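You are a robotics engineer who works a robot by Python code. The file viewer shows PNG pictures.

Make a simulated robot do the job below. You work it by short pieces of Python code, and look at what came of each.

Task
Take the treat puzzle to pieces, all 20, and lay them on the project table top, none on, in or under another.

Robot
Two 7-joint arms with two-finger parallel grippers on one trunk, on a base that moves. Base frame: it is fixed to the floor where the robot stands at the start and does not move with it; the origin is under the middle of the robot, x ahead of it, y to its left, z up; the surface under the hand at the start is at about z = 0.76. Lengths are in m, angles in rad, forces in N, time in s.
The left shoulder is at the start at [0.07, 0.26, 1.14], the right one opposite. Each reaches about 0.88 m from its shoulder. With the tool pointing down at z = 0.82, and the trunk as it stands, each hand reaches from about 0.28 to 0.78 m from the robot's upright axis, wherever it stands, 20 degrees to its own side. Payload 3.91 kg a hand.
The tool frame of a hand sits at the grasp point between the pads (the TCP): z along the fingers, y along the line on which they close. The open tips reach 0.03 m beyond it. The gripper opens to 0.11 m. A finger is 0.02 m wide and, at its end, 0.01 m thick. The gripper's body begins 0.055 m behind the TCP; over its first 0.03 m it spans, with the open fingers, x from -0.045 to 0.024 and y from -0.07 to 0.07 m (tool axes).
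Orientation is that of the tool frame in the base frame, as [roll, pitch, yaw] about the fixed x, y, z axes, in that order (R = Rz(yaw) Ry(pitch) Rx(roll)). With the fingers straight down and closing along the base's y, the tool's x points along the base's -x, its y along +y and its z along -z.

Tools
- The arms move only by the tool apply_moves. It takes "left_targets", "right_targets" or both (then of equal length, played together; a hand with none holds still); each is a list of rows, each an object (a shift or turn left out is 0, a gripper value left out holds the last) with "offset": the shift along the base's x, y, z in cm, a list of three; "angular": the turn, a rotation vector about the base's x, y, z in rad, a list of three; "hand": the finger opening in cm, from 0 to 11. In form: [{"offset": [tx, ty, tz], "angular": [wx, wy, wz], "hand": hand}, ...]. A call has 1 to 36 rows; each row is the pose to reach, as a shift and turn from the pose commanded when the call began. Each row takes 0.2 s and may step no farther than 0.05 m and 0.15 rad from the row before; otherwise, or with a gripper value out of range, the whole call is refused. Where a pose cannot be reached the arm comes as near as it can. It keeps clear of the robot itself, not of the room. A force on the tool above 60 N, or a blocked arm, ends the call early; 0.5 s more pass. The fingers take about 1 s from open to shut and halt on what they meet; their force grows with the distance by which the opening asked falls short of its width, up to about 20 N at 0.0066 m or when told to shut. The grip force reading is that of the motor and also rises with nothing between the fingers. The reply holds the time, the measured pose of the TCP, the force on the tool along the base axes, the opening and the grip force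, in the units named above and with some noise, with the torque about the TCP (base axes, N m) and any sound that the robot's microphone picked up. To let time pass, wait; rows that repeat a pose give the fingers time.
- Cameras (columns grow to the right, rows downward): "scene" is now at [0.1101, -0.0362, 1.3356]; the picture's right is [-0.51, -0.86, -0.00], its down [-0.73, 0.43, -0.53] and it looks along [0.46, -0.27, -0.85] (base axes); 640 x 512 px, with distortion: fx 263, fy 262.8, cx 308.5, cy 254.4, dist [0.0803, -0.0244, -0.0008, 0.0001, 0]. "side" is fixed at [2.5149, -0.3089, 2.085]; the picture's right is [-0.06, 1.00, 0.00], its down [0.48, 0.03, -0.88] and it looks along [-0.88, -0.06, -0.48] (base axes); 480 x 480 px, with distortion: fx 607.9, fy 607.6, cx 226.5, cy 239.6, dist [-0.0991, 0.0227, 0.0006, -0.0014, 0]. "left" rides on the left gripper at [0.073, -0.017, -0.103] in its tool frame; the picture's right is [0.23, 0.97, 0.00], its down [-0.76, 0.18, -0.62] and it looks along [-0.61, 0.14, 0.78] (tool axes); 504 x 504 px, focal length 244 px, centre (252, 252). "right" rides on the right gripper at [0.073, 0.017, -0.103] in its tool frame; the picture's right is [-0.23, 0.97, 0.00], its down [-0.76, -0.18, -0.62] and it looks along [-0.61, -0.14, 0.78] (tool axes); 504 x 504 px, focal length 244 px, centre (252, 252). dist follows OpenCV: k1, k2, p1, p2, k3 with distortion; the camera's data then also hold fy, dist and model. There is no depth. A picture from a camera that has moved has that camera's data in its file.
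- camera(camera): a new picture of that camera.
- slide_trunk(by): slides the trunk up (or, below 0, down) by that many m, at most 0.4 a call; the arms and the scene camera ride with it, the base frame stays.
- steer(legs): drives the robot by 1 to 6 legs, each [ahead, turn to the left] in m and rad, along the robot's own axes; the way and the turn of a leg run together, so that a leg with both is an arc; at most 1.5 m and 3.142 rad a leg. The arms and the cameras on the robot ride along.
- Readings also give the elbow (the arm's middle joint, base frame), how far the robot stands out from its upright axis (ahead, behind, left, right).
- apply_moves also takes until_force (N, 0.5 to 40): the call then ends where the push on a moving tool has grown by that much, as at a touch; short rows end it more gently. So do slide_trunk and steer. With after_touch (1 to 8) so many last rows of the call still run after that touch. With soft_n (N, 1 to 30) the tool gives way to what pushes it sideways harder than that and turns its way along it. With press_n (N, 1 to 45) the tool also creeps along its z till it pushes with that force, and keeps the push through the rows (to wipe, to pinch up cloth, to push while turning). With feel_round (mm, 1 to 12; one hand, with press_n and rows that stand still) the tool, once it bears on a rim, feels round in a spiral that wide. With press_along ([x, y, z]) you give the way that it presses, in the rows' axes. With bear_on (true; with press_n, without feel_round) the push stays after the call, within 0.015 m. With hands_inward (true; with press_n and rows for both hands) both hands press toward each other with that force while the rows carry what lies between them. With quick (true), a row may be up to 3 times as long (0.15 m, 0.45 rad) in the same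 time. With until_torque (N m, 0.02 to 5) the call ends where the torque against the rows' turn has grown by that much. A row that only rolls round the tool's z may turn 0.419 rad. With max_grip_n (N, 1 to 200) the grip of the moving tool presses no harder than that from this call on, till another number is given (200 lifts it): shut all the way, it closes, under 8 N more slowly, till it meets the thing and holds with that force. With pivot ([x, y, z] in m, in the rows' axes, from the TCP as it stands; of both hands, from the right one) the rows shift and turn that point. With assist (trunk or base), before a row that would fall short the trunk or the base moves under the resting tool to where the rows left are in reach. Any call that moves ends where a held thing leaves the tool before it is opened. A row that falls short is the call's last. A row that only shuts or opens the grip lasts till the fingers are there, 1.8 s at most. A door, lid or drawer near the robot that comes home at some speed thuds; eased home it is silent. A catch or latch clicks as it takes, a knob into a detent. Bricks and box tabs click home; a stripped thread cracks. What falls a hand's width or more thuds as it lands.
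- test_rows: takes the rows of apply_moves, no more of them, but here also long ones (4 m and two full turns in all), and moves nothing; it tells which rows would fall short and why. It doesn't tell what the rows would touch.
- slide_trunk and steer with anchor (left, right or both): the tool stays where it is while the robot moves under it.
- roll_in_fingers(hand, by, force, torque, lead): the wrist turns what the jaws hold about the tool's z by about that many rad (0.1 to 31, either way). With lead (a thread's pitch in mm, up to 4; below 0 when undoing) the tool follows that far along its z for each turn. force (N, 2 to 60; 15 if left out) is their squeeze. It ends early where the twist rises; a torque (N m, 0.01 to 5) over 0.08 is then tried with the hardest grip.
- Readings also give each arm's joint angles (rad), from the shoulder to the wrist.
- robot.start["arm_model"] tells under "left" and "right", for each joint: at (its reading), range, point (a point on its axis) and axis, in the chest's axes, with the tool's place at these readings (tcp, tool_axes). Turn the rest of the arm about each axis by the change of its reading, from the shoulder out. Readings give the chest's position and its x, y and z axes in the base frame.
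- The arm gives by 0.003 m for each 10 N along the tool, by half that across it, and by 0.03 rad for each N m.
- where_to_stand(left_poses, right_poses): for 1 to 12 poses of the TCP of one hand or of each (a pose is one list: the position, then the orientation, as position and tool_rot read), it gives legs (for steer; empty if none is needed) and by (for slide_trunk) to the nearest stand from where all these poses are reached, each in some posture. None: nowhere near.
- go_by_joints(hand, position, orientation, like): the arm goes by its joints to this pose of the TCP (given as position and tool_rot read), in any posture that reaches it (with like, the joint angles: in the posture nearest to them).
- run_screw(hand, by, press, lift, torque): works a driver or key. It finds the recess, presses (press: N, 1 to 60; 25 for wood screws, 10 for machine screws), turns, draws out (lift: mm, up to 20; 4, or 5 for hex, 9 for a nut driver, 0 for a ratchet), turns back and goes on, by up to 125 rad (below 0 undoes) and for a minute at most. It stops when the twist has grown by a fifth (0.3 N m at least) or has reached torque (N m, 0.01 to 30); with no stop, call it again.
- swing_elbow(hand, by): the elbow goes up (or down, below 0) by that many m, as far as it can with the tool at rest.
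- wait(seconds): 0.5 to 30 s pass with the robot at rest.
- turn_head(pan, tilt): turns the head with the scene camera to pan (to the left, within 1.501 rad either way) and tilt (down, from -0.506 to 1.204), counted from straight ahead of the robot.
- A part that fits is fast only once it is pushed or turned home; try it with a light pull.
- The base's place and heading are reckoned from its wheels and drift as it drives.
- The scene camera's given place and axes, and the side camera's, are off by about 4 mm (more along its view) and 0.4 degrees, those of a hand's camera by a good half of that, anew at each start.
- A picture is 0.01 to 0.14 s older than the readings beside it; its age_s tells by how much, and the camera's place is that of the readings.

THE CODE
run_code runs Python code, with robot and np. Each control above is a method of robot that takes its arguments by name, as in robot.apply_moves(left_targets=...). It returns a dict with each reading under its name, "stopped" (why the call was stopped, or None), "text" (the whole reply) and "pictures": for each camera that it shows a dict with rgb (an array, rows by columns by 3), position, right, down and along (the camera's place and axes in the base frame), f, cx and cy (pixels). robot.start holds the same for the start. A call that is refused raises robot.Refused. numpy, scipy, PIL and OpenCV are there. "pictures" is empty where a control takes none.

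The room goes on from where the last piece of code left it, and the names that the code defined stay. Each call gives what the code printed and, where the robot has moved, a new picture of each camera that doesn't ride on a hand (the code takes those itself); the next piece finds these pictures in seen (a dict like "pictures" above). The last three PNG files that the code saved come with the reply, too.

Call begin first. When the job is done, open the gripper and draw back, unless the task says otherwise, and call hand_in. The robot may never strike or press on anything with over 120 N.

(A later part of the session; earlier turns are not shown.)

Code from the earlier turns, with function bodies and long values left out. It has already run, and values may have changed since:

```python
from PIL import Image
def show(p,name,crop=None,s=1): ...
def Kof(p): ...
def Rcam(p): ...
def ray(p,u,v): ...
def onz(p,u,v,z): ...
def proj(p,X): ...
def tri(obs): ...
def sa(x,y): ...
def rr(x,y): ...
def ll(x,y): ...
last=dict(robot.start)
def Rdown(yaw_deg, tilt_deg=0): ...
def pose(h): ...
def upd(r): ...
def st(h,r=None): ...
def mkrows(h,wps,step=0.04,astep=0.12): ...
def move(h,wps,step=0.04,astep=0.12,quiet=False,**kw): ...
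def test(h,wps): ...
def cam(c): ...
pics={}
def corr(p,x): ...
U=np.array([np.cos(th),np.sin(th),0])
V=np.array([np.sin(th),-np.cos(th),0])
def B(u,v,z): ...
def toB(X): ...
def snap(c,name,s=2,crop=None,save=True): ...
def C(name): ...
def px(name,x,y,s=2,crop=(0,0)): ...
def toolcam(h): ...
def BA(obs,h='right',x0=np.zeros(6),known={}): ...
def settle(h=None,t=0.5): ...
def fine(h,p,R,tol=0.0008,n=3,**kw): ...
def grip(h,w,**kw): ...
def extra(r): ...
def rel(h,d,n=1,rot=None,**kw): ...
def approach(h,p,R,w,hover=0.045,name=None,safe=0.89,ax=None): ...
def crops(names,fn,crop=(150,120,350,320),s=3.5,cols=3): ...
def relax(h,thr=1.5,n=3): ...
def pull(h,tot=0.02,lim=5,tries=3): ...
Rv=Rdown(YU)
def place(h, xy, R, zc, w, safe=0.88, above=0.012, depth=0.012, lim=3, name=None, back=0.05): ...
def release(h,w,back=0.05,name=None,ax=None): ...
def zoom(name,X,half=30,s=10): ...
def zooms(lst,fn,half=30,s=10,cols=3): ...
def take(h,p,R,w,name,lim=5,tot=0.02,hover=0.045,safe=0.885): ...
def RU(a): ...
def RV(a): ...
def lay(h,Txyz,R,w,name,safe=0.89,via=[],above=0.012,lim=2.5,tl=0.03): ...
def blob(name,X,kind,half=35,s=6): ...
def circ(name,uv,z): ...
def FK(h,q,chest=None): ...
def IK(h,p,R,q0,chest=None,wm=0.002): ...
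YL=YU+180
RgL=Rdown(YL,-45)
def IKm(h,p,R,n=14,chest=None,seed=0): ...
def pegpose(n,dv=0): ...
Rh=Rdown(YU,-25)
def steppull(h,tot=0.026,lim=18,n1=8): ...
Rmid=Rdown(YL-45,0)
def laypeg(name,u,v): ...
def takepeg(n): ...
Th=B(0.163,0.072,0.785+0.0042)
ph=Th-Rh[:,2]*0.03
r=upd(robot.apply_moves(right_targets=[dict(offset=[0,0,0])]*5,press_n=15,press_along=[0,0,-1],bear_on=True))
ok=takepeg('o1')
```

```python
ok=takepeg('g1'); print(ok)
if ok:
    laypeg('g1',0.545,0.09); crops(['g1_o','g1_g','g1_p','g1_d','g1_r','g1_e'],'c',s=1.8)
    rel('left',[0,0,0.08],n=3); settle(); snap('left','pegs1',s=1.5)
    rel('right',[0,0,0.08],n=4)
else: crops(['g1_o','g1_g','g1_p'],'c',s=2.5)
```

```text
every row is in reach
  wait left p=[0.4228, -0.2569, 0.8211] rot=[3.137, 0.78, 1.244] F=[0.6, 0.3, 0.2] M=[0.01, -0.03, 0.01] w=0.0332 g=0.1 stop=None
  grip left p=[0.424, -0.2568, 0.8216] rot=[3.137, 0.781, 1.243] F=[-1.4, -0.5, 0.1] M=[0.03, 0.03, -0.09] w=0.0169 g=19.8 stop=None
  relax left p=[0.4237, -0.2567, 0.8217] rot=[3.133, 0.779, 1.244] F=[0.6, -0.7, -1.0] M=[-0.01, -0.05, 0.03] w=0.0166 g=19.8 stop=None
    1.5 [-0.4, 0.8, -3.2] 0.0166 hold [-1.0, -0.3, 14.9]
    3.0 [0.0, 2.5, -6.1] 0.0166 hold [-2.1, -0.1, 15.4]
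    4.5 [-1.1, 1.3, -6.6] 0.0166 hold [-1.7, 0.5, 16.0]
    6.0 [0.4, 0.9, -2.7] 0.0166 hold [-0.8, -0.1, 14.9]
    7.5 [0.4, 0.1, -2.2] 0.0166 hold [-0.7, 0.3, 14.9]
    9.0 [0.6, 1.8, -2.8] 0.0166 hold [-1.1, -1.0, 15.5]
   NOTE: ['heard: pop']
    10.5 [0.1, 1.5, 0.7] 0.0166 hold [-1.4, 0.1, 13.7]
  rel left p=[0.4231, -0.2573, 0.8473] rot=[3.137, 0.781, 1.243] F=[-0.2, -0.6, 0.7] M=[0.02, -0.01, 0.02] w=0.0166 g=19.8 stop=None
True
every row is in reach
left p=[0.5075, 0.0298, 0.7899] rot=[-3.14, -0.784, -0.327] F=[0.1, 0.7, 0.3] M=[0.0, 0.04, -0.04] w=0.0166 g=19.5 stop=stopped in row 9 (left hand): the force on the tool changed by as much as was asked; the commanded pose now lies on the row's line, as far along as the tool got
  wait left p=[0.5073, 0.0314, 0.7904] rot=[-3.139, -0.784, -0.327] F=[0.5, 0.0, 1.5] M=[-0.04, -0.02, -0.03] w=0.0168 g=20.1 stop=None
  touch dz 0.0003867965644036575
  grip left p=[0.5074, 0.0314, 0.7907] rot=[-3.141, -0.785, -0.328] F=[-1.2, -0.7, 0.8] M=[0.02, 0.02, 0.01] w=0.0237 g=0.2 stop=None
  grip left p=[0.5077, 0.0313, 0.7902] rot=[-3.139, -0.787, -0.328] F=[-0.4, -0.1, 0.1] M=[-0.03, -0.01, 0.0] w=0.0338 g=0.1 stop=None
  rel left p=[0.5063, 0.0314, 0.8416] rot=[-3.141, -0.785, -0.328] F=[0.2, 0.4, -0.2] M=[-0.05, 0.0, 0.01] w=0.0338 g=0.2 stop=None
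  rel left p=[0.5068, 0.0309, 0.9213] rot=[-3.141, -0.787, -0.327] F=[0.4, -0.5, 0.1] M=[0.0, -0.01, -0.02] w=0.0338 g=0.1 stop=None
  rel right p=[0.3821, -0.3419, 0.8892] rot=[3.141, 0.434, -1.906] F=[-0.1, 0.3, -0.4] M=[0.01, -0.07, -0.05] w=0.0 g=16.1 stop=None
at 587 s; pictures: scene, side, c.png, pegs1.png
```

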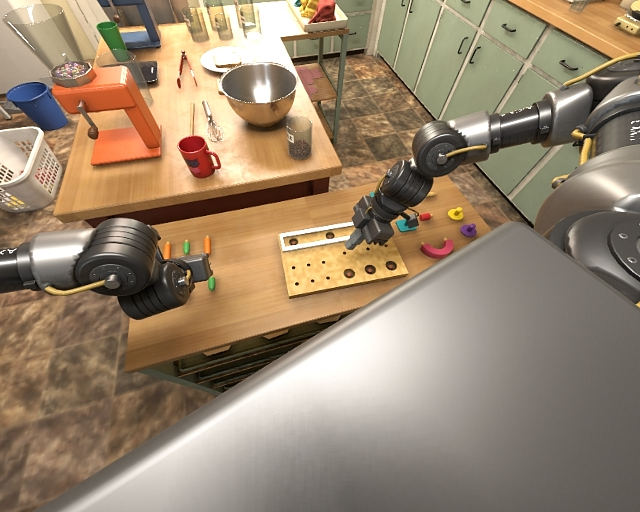

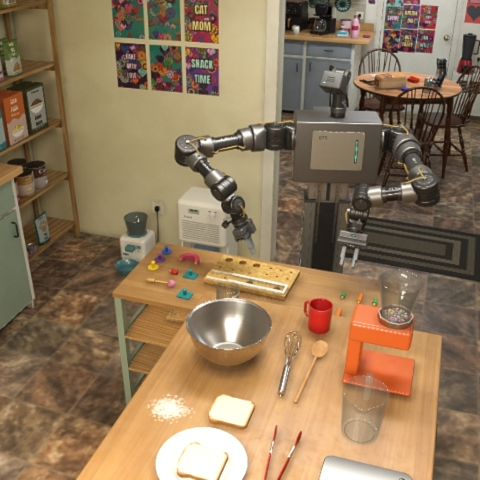

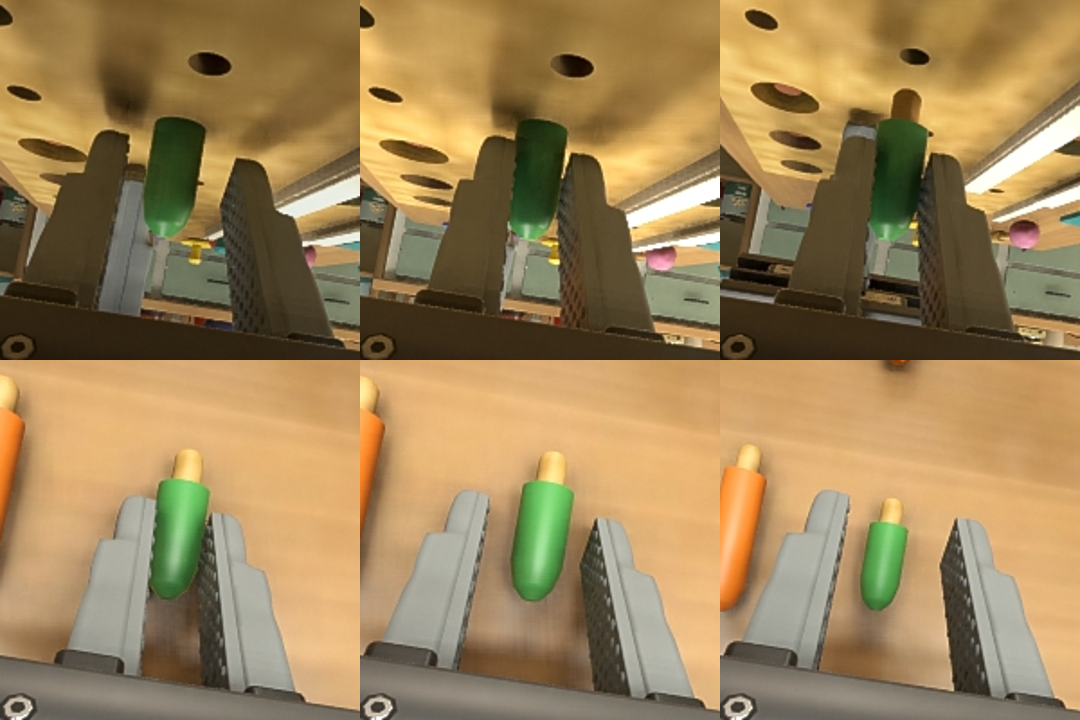

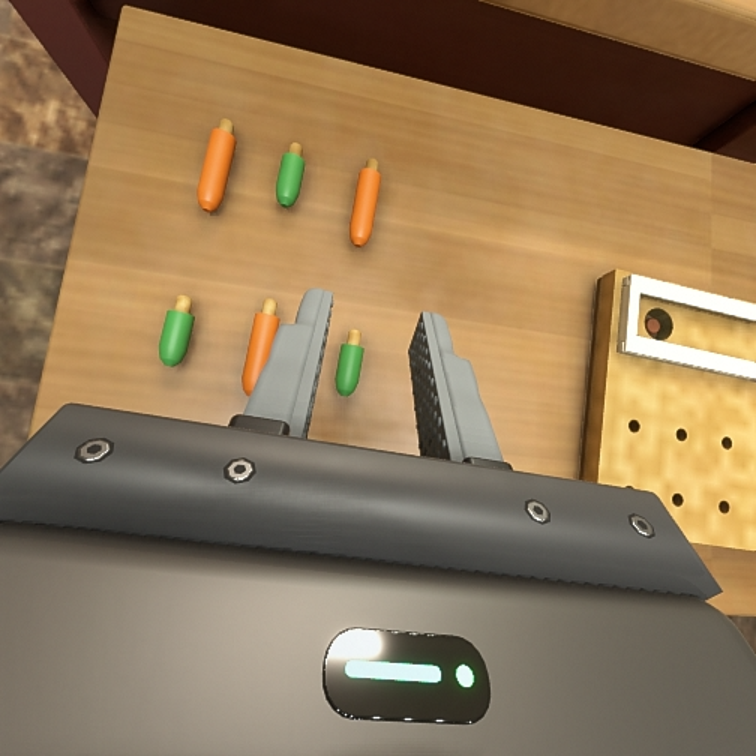

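```python
move('left',[(B(0.58,0.05,1.0),Rdown(YL-60,0))],step=0.03)
WELL=dict(w1=(0.037,0.033),w2=(0.099,0.033),w3=(0.161,0.033),w4=(0.181,0.171),w5=(0.294,0.171))
ZB=0.785
w=0.046
pw=B(0.161,0.033+0.002-0.0048-w/2,ZB+0.03)
move('right',[(pw+[0,0,0.06],Rv,w),(pw+[0,0,0.02],Rv)],step=0.025); settle(t=1); snap('right','e1')
print(st('right'),toB(pose('right')[0]))
X=B(0.161,0.033,0.784); print(circ('e1',blob('e1',X,'well'),ZB),circ('e1',blob('e1',X,'treat'),ZB-0.004))
zooms([('e1',X)],'z',half=50,s=8)
```

```text
left p=[0.4997, 0.0727, 0.9979] rot=[3.14, 0.002, 0.193] F=[0.9, 0.3, 0.3] M=[0.03, -0.01, 0.03] w=0.0338 g=0.1 stop=None
right p=[0.3248, -0.3132, 0.8337] rot=[3.137, -0.005, -1.893] F=[0.5, -0.3, 0.4] M=[-0.03, 0.01, -0.03] w=0.0462 g=0.1 stop=None
right p=[0.3247, -0.3135, 0.8339] rot=[3.137, -0.003, -1.893] F=[-0.1, 0.8, 0.6] M=[-0.01, -0.01, -0.04] w=0.0462 g=0.0 stop=None [0.1595 0.0077 0.8339]
(array([0.1676, 0.0423]), np.float64(0.04070893282308911), np.float64(0.005026114314269051)) (array([0.1611, 0.0334]), np.float64(0.014304954716383243), np.float64(0.0005823469423752424))
[(165, 154, 265, 254)]
at 591 s; pictures: scene, side, e1.png, z.png
```

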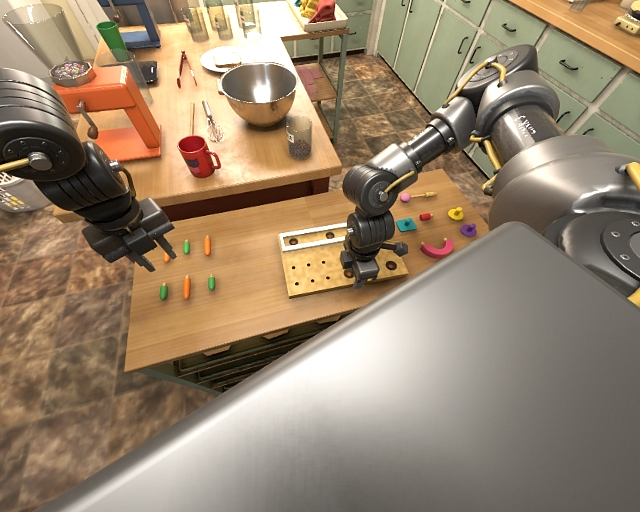

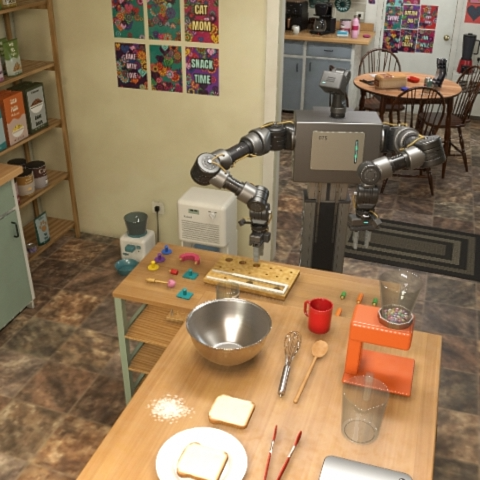

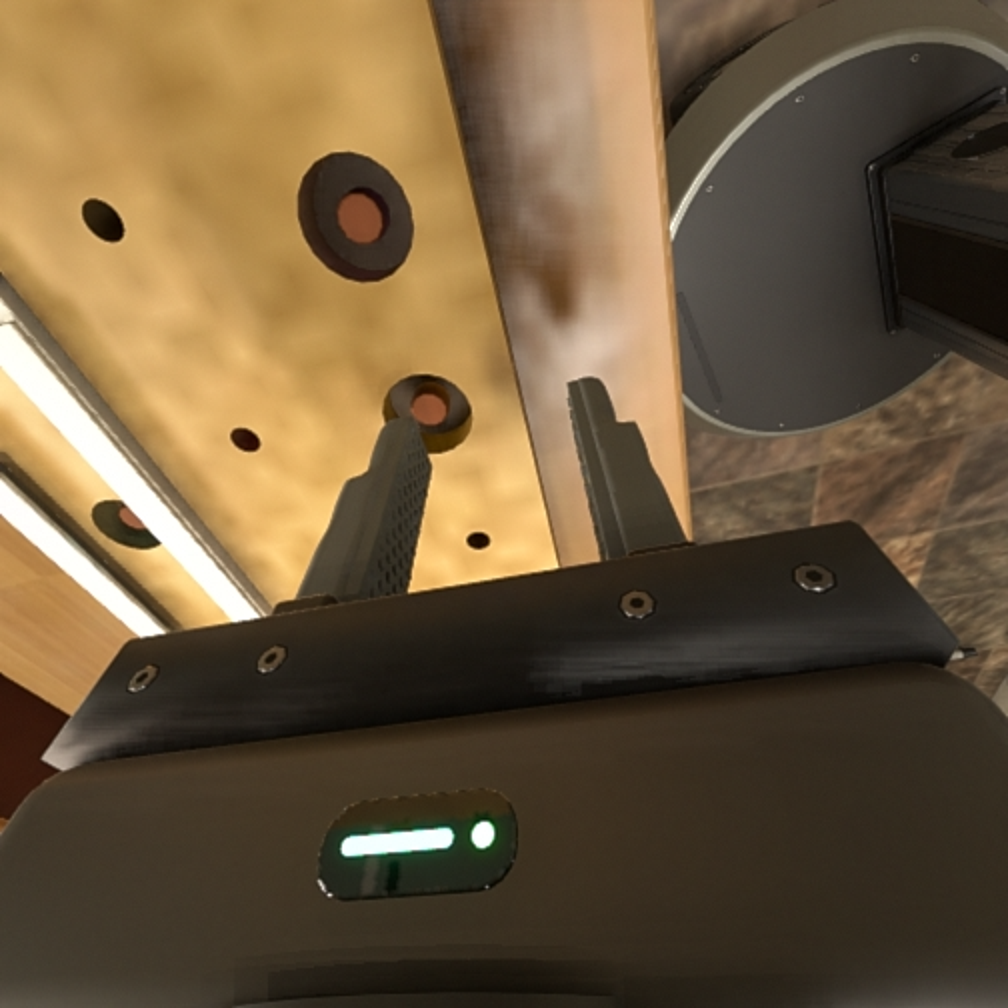

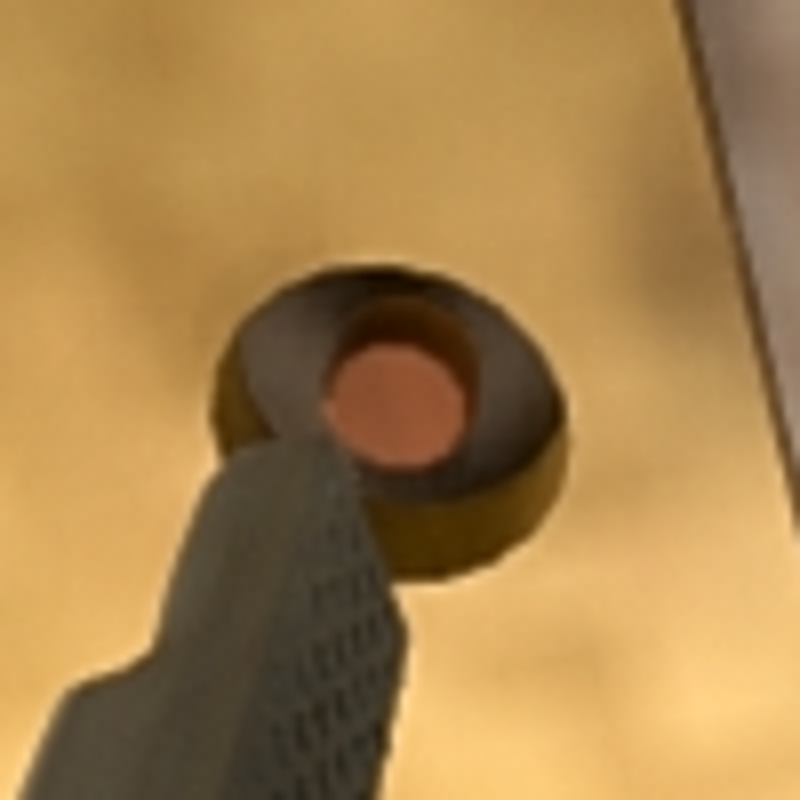

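```python
from PIL import ImageDraw
def ov(name,Xc,circles=[],half=45,s=8,fing=True):
    z,c=zoom(name,Xc,half,s); d=ImageDraw.Draw(z); q=C(name)
    def P(X): return [tuple(a) for a in (proj(q,X)+.5-np.array(c[:2]))*s]
    t=np.linspace(0,2*np.pi,49)
    for (X,r,col) in circles:
        for a in P(X+r*np.c_[np.cos(t),np.sin(t),0*t]): d.ellipse([a[0]-1,a[1]-1,a[0]+1,a[1]+1],fill=col)
    return z
def sheet(ims,fn,cols=3):
    cols=min(cols,len(ims)); W,H=ims[0].size; im=Image.new('RGB',(W*cols,H*((len(ims)+cols-1)//cols)))
    for i,z in enumerate(ims): im.paste(z,((i%cols)*W,(i//cols)*H))
    im.save(fn+'.png')
def wellov(name,k,**kw):
    u,v=WELL[k]; return ov(name,B(u,v,ZB-0.003),[(B(u,v,ZB),0.0157,'cyan'),(B(u,v,ZB-0.012),0.0157,'white')],**kw)
rel('right',U*0.0015)
r=rel('right',[0,0,-0.012],n=3,until_force=2); settle()
r=rel('right',[0,0,-0.014],n=14,until_force=2); settle('right'); print('tip z',pose('right')[0][2]-0.03, toB(pose('right')[0]))
snap('right','e2',save=False)
sheet([wellov('e1','w3'),wellov('e2','w3')],'z')
```

```text
rel right p=[0.3259, -0.3114, 0.8352] rot=[3.137, -0.003, -1.893] F=[0.0, -0.3, -0.2] M=[0.0, 0.0, -0.01] w=0.0462 g=0.1 stop=None
  rel right p=[0.3259, -0.3114, 0.8232] rot=[3.135, -0.003, -1.893] F=[0.3, -0.1, -0.7] M=[0.02, 0.0, -0.02] w=0.0462 g=0.1 stop=None
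  rel right p=[0.325, -0.3118, 0.8099] rot=[3.137, -0.003, -1.893] F=[-0.7, -0.4, 0.3] M=[-0.01, -0.03, -0.01] w=0.0462 g=0.1 stop=None
  wait right p=[0.325, -0.3118, 0.8099] rot=[3.137, -0.003, -1.893] F=[0.4, -0.3, 0.2] M=[-0.01, -0.01, -0.01] w=0.0462 g=0.0 stop=None
tip z 0.7798999999999999 [0.1612 0.0074 0.8099]
at 597 s; pictures: scene, side, z.png
```

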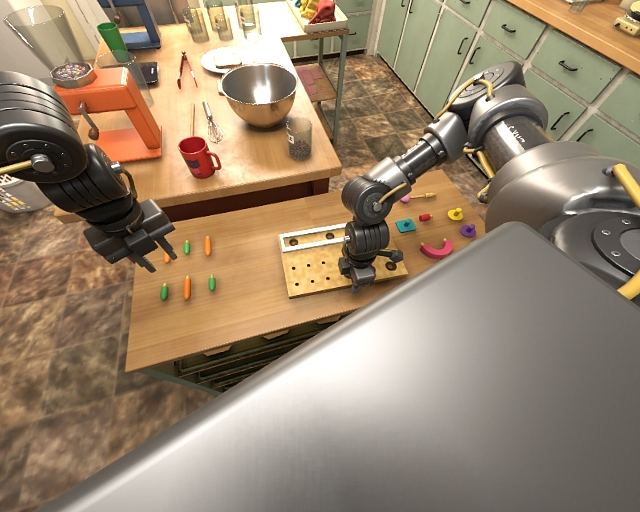

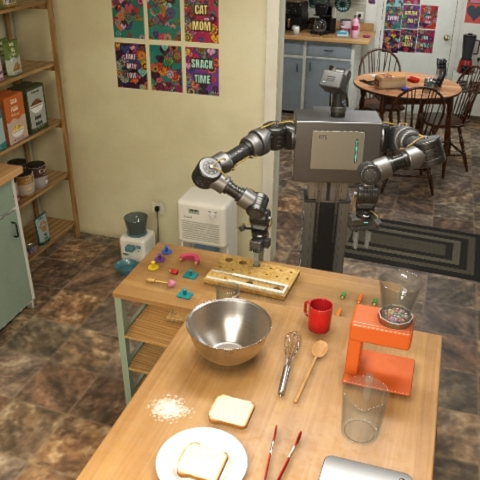

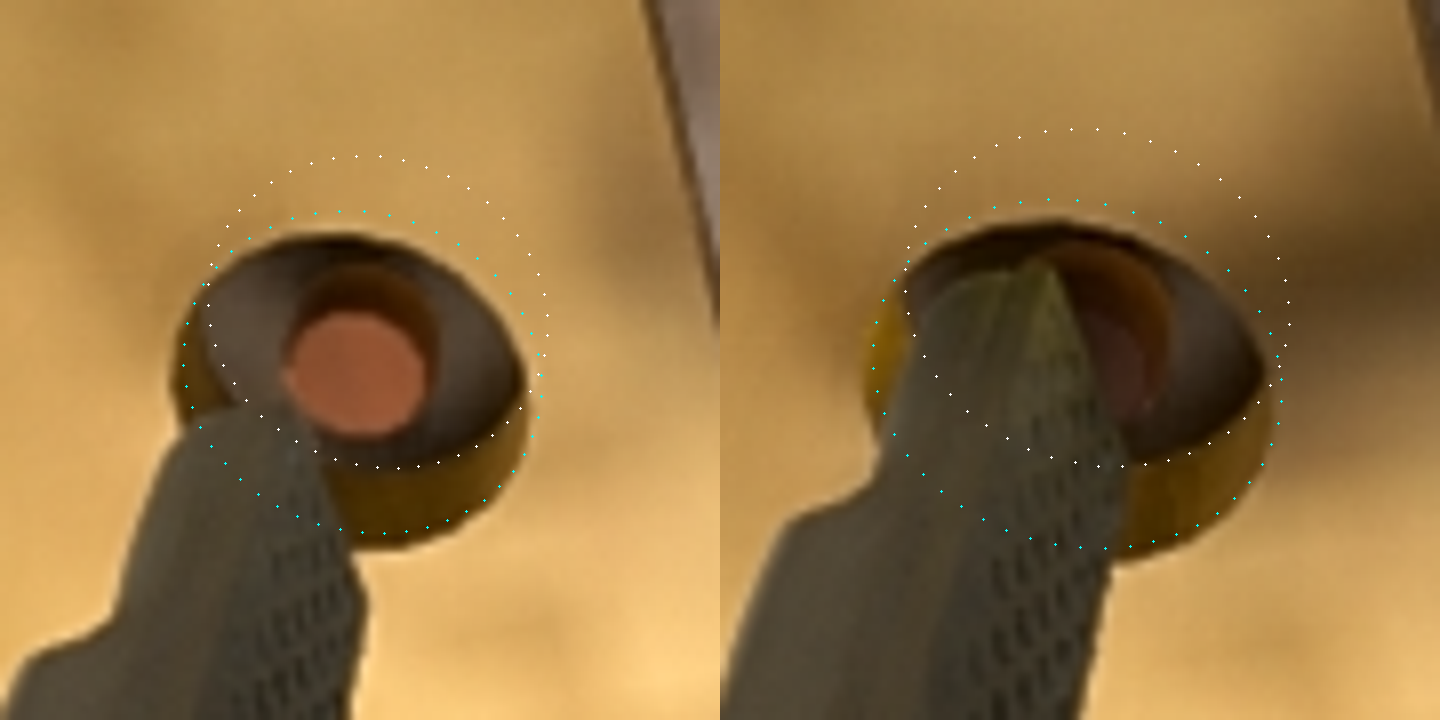

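```python
WELL['w3']=(0.1625,0.0342)
rel('right',U*0.001+V*0.001)
r=rel('right',[0,0,-0.006],n=10,until_force=2); settle('right'); print('tip z',pose('right')[0][2]-0.03, toB(pose('right')[0]))
snap('right','e3',save=False)
if r['stopped']:
    r=rel('right',-V*0.007,n=10,until_force=4); settle('right'); snap('right','e4',save=False)
    rel('right',[0,0,0.015],n=4); settle(); snap('right','e5',save=False)
    sheet([wellov(n,'w3',s=6) for n in('e3','e4','e5')],'z')
```

```text
rel right p=[0.3253, -0.3102, 0.809] rot=[3.137, -0.003, -1.893] F=[0.1, 0.6, -0.1] M=[-0.01, -0.02, -0.03] w=0.0462 g=0.1 stop=None
  rel right p=[0.3255, -0.3102, 0.809] rot=[3.137, -0.003, -1.893] F=[-0.4, -0.5, 0.4] M=[0.03, -0.04, -0.01] w=0.0462 g=0.0 stop=stopped in row 3 (right hand): the force on the tool changed by as much as was asked; the commanded pose now lies on the row's line, as far along as the tool got
  wait right p=[0.3255, -0.3102, 0.809] rot=[3.137, -0.003, -1.893] F=[0.2, -0.3, 1.1] M=[-0.01, 0.0, -0.01] w=0.0462 g=0.0 stop=None
tip z 0.779 [0.1629 0.0074 0.809 ]
  rel right p=[0.3201, -0.3084, 0.8096] rot=[3.137, -0.003, -1.893] F=[0.0, 1.0, 1.3] M=[0.03, -0.05, 0.0] w=0.0462 g=0.3 stop=None
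  wait right p=[0.3201, -0.3085, 0.8096] rot=[3.137, -0.003, -1.893] F=[0.3, -0.2, 1.2] M=[0.01, -0.01, 0.0] w=0.0461 g=0.2 stop=None
  rel right p=[0.32, -0.308, 0.8242] rot=[3.137, -0.003, -1.893] F=[0.8, -1.1, -0.2] M=[-0.01, -0.01, -0.01] w=0.0461 g=0.0 stop=None
at 604 s; pictures: scene, side, z.png
```

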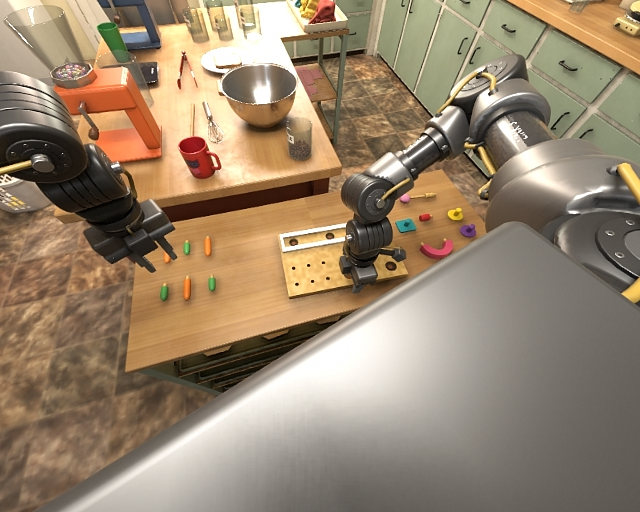

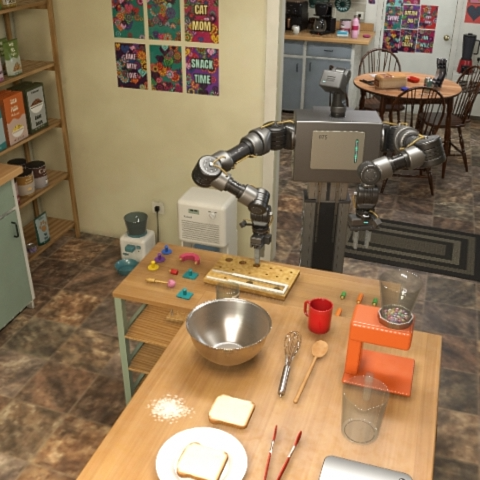

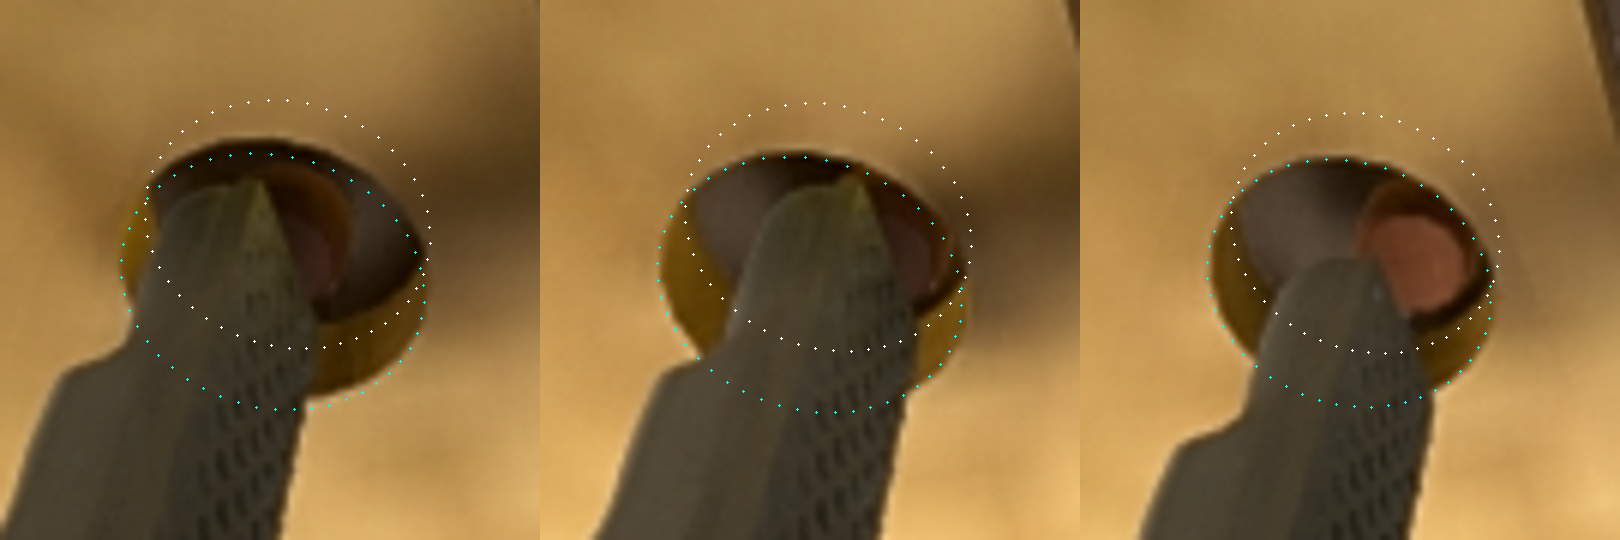

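```python
rel('right',V*0.0108,n=2); rel('right',[0,0,-0.007],n=2); settle(); snap('right','e6',save=False); print(toB(pose('right')[0]))
r=rel('right',[0,0,-0.022],n=22,until_force=2); settle('right'); print('tip z',pose('right')[0][2]-0.03, toB(pose('right')[0]))
snap('right','e7',save=False)
sheet([wellov(n,'w3',s=8) for n in('e6','e7')],'z')
```

```text
rel right p=[0.3297, -0.3121, 0.8236] rot=[3.135, -0.003, -1.893] F=[-0.4, 0.4, 0.1] M=[0.0, 0.01, 0.01] w=0.0461 g=0.1 stop=None
  rel right p=[0.3292, -0.3116, 0.8181] rot=[3.135, -0.003, -1.893] F=[-0.8, -0.1, -0.2] M=[-0.01, 0.0, 0.02] w=0.0461 g=0.0 stop=None
[0.1627 0.0115 0.8183]
  rel right p=[0.3307, -0.3117, 0.7996] rot=[3.137, -0.003, -1.893] F=[0.2, 0.6, -0.1] M=[0.04, 0.01, 0.02] w=0.0458 g=0.1 stop=stopped in row 21 (right hand): the force on the tool changed by as much as was asked; the commanded pose now lies on the row's line, as far along as the tool got
  wait right p=[0.3308, -0.3117, 0.7996] rot=[3.137, -0.003, -1.893] F=[-0.3, 0.0, 0.8] M=[-0.02, 0.01, -0.02] w=0.0462 g=0.1 stop=None
tip z 0.7696 [0.1632 0.0129 0.7996]
at 611 s; pictures: scene, side, z.png
```

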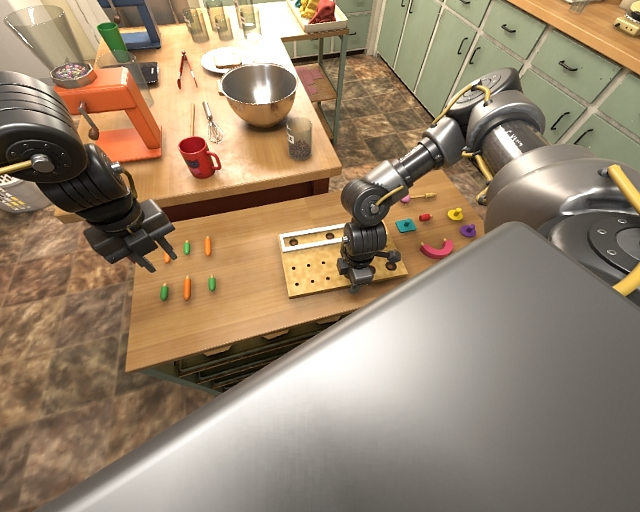

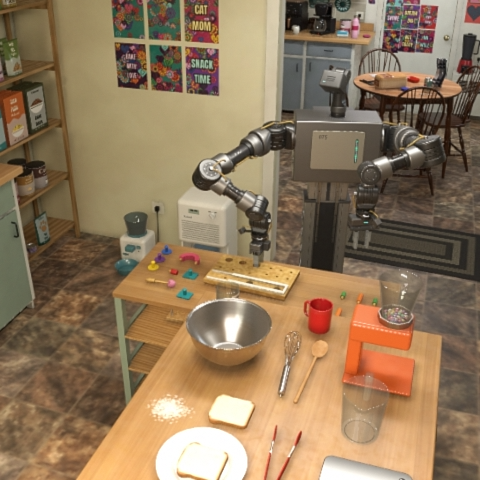

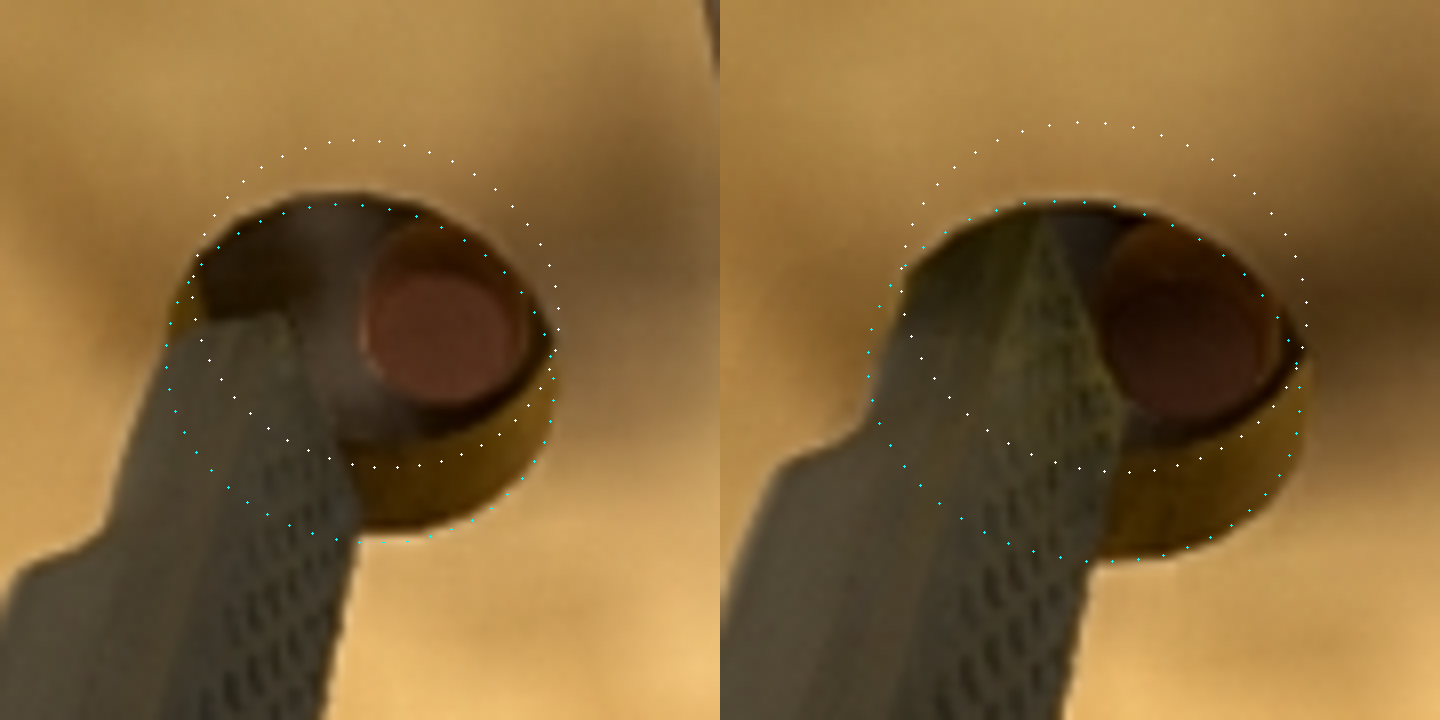

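```python
rel('right',[0,0,0.0005])
grip('right',0.0,max_grip_n=2); settle('right',t=1); snap('right','e8',save=False)
rel('right',[0,0,0.004],n=4); settle('right'); snap('right','e9',save=False)
rel('right',[0,0,0.003],n=3); settle('right'); snap('right','e10',save=False)
sheet([wellov(n,'w3',s=6) for n in('e8','e9','e10')],'z')
```

```text
rel right p=[0.3298, -0.3118, 0.8018] rot=[3.137, -0.003, -1.893] F=[0.3, -0.3, 0.6] M=[0.03, 0.0, -0.01] w=0.0462 g=0.1 stop=None
  grip right p=[0.3322, -0.3118, 0.8008] rot=[-3.141, -0.002, -1.896] F=[3.8, -1.8, 0.1] M=[-0.04, -0.11, 0.02] w=0.0346 g=2.3 stop=None
  wait right p=[0.3322, -0.3118, 0.8008] rot=[-3.141, -0.002, -1.896] F=[2.4, -1.5, 0.2] M=[-0.05, -0.07, -0.03] w=0.0346 g=2.3 stop=None
  rel right p=[0.3315, -0.3122, 0.8031] rot=[-3.141, -0.002, -1.896] F=[6.1, -1.3, -1.0] M=[-0.03, -0.1, 0.01] w=0.0346 g=2.3 stop=None
  wait right p=[0.3314, -0.3124, 0.8032] rot=[-3.141, -0.002, -1.896] F=[4.4, -0.6, -0.5] M=[-0.03, -0.12, -0.03] w=0.0346 g=2.0 stop=None
  rel right p=[0.3329, -0.3115, 0.8071] rot=[-3.141, -0.002, -1.894] F=[3.8, -0.9, 0.2] M=[-0.06, -0.12, 0.0] w=0.0346 g=2.1 stop=None
  wait right p=[0.3325, -0.3114, 0.8071] rot=[-3.141, -0.002, -1.894] F=[3.4, -0.9, -1.5] M=[-0.04, -0.08, -0.01] w=0.0346 g=2.3 stop=None
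at 623 s; pictures: scene, side, z.png
```

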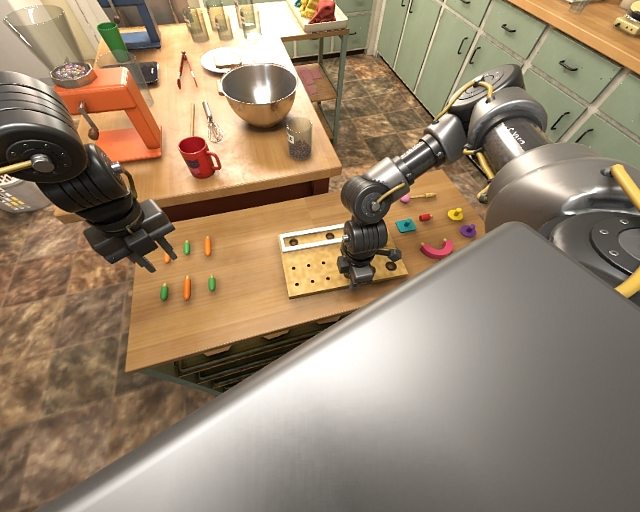

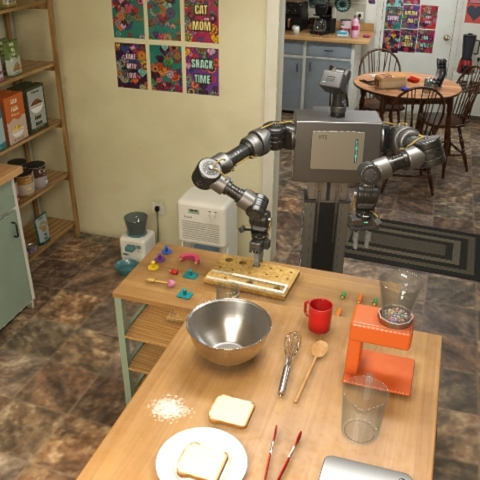

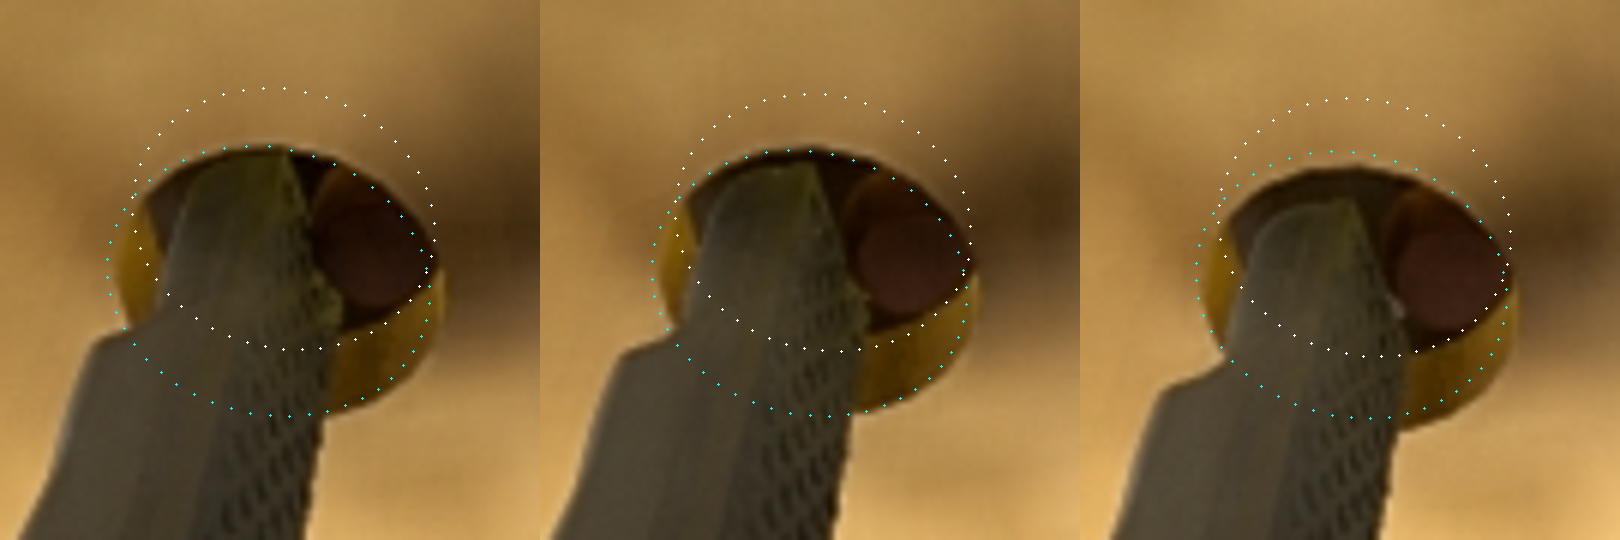

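```python
grip('right',0.043); settle()
r=rel('right',[0,0,-0.009],n=9,until_force=2); settle('right',t=1); print('tip z',pose('right')[0][2]-0.03)
rel('right',V*0.002+[0,0,0.0005]); settle('right',t=2)
grip('right',0.0,max_grip_n=6); settle('right',t=2); snap('right','e11',save=False)
for i in range(3):
    rel('right',[0,0,0.002],n=2); settle('right',t=2); snap('right',f'e{12+i}',save=False)
def fixcrop(names,fn,c=(175,165,275,265),s=7,cols=2,gain=1.0):
    sheet([Image.fromarray((255*(pics[n]['rgb']/255.)**(1/gain)).astype(np.uint8)).crop(c).resize(((c[2]-c[0])*s,(c[3]-c[1])*s),Image.BICUBIC) for n in names],fn,cols)
fixcrop(['e11','e12','e13','e14'],'z',c=(185,175,275,255),gain=1.6)
```

```text
grip right p=[0.33, -0.3126, 0.8076] rot=[-3.141, -0.002, -1.894] F=[-0.8, -0.8, -0.5] M=[0.0, 0.02, -0.03] w=0.0434 g=0.0 stop=None
  rel right p=[0.3289, -0.3116, 0.7997] rot=[-3.141, -0.002, -1.894] F=[-0.6, 0.2, 0.5] M=[0.01, 0.01, -0.01] w=0.0429 g=0.0 stop=stopped in row 9 (right hand): the force on the tool changed by as much as was asked; the commanded pose now lies on the row's line, as far along as the tool got
  wait right p=[0.3289, -0.3116, 0.7997] rot=[-3.141, -0.002, -1.894] F=[-0.3, 0.1, 0.4] M=[0.01, 0.0, 0.03] w=0.0429 g=0.2 stop=None
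tip z 0.7696999999999999
  rel right p=[0.3303, -0.3118, 0.8016] rot=[-3.141, -0.002, -1.894] F=[-0.2, -0.6, -0.2] M=[0.01, -0.01, 0.01] w=0.0432 g=0.2 stop=None
  wait right p=[0.3304, -0.3118, 0.8015] rot=[-3.141, -0.002, -1.894] F=[-0.6, 0.3, 0.1] M=[-0.03, 0.04, 0.02] w=0.0432 g=0.0 stop=None
  grip right p=[0.3308, -0.312, 0.8012] rot=[-3.139, -0.002, -1.896] F=[2.1, -1.5, -1.8] M=[-0.06, -0.07, -0.06] w=0.0308 g=5.5 stop=None
  wait right p=[0.3308, -0.312, 0.8012] rot=[-3.139, -0.002, -1.896] F=[2.9, -0.9, -2.6] M=[-0.06, -0.08, -0.04] w=0.0308 g=5.0 stop=None
  rel right p=[0.3315, -0.3126, 0.8009] rot=[-3.141, -0.002, -1.896] F=[2.5, -0.7, -4.1] M=[0.02, -0.06, -0.05] w=0.0306 g=5.0 stop=None
  wait right p=[0.3315, -0.3125, 0.8014] rot=[-3.141, -0.002, -1.896] F=[2.5, -1.9, -2.8] M=[-0.05, -0.07, -0.02] w=0.0306 g=5.3 stop=None
  rel right p=[0.332, -0.3131, 0.8027] rot=[-3.139, -0.002, -1.896] F=[3.1, -2.6, -4.1] M=[-0.02, -0.05, -0.04] w=0.0307 g=5.4 stop=None
  wait right p=[0.332, -0.3131, 0.8029] rot=[-3.141, -0.002, -1.896] F=[2.8, -0.1, -3.6] M=[0.0, -0.07, -0.06] w=0.0306 g=5.6 stop=None
  rel right p=[0.3318, -0.3134, 0.8057] rot=[-3.141, -0.002, -1.896] F=[2.8, -0.5, -4.3] M=[0.0, -0.1, -0.05] w=0.0307 g=6.0 stop=None
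  wait right p=[0.3318, -0.3134, 0.8059] rot=[-3.139, -0.002, -1.896] F=[2.9, -0.5, -2.2] M=[0.03, -0.08, -0.02] w=0.0306 g=5.4 stop=None
at 653 s; pictures: scene, side, z.png
```

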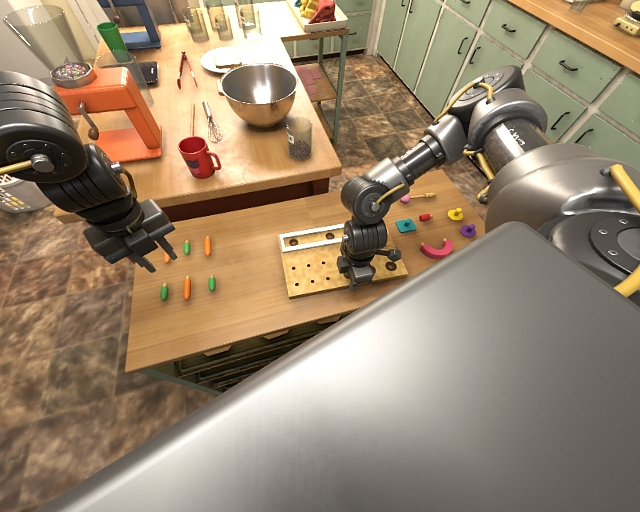

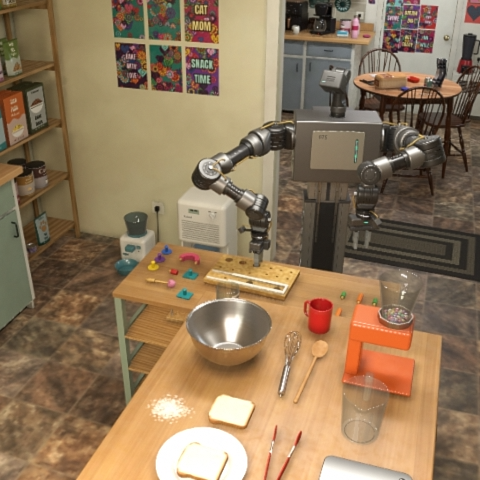

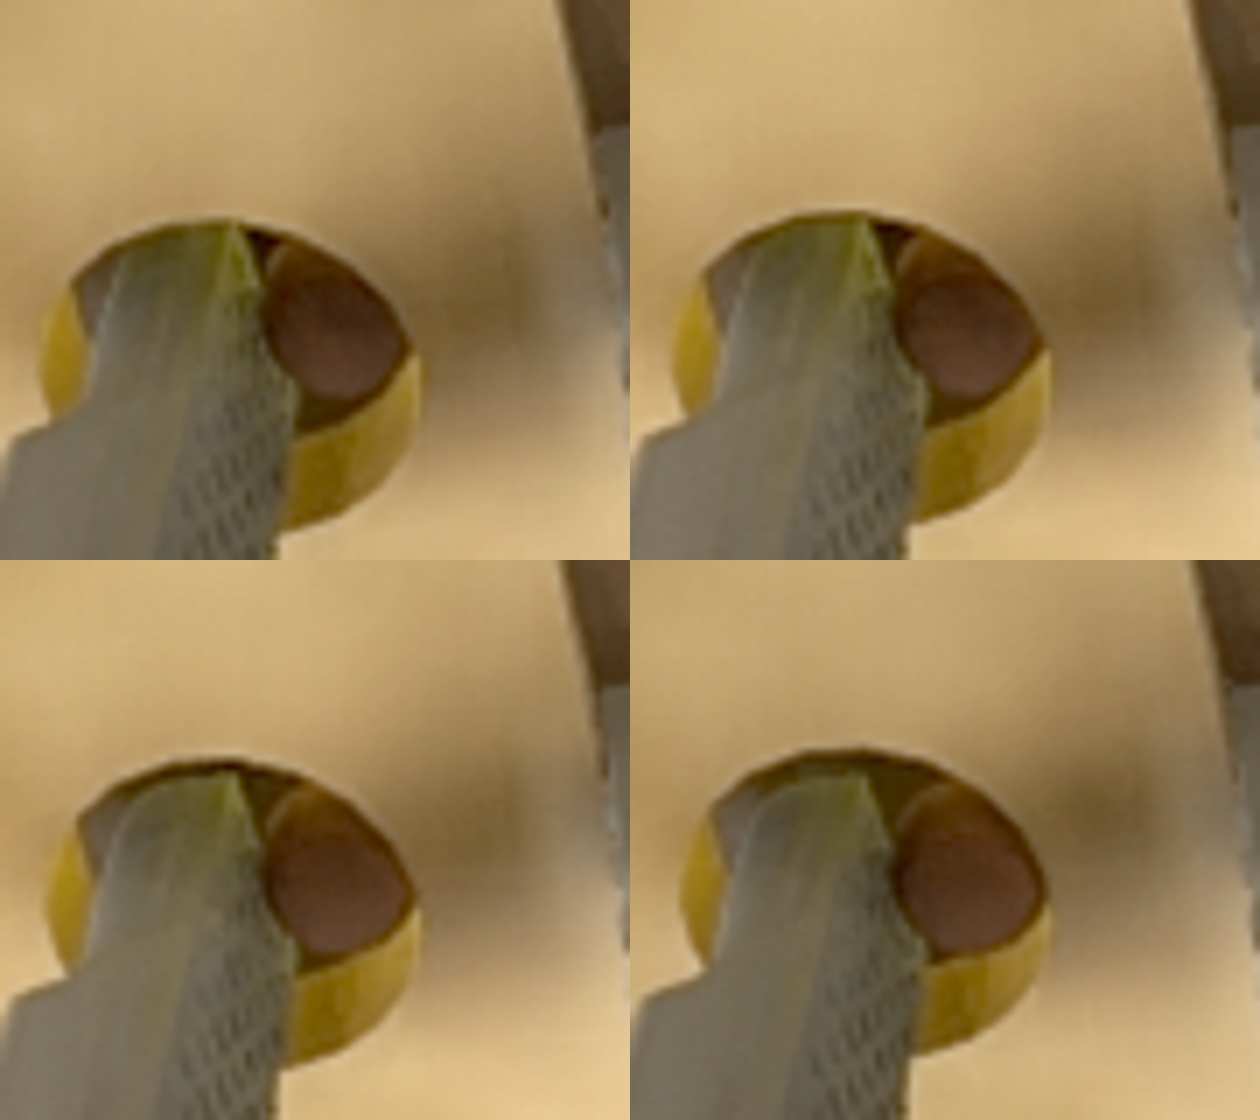

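```python
fixcrop(['e7','e8','e9','e10'],'z0',c=(185,175,275,255),gain=1.6,s=5)
for i in range(3):
    rel('right',[0,0,0.002],n=2); settle('right',t=1); snap('right',f'e{15+i}',save=False)
fixcrop(['e14','e15','e16','e17'],'z',c=(195,175,295,255),gain=1.6)
```

```text
rel right p=[0.3313, -0.3135, 0.8077] rot=[-3.141, -0.002, -1.896] F=[2.2, -0.9, -3.4] M=[-0.02, -0.07, -0.04] w=0.0307 g=5.1 stop=None
  wait right p=[0.3312, -0.3135, 0.8078] rot=[-3.139, -0.002, -1.896] F=[2.9, -1.7, -3.7] M=[0.0, -0.1, -0.06] w=0.0306 g=6.0 stop=None
  rel right p=[0.3327, -0.3122, 0.8091] rot=[-3.141, -0.002, -1.896] F=[3.2, -1.0, -3.2] M=[0.02, -0.07, -0.04] w=0.0307 g=5.4 stop=None
  wait right p=[0.3327, -0.3122, 0.8095] rot=[-3.139, -0.002, -1.896] F=[2.3, -1.0, -3.4] M=[0.02, -0.07, -0.04] w=0.0306 g=5.6 stop=None
  rel right p=[0.3316, -0.3114, 0.8098] rot=[-3.139, -0.002, -1.896] F=[3.2, -0.2, -3.8] M=[-0.04, -0.08, -0.02] w=0.0311 g=6.3 stop=None
  wait right p=[0.3315, -0.3114, 0.81] rot=[-3.139, -0.002, -1.896] F=[2.6, -0.6, -2.5] M=[-0.03, -0.1, -0.05] w=0.0313 g=6.1 stop=None
at 663 s; pictures: scene, side, z0.png, z.png
```

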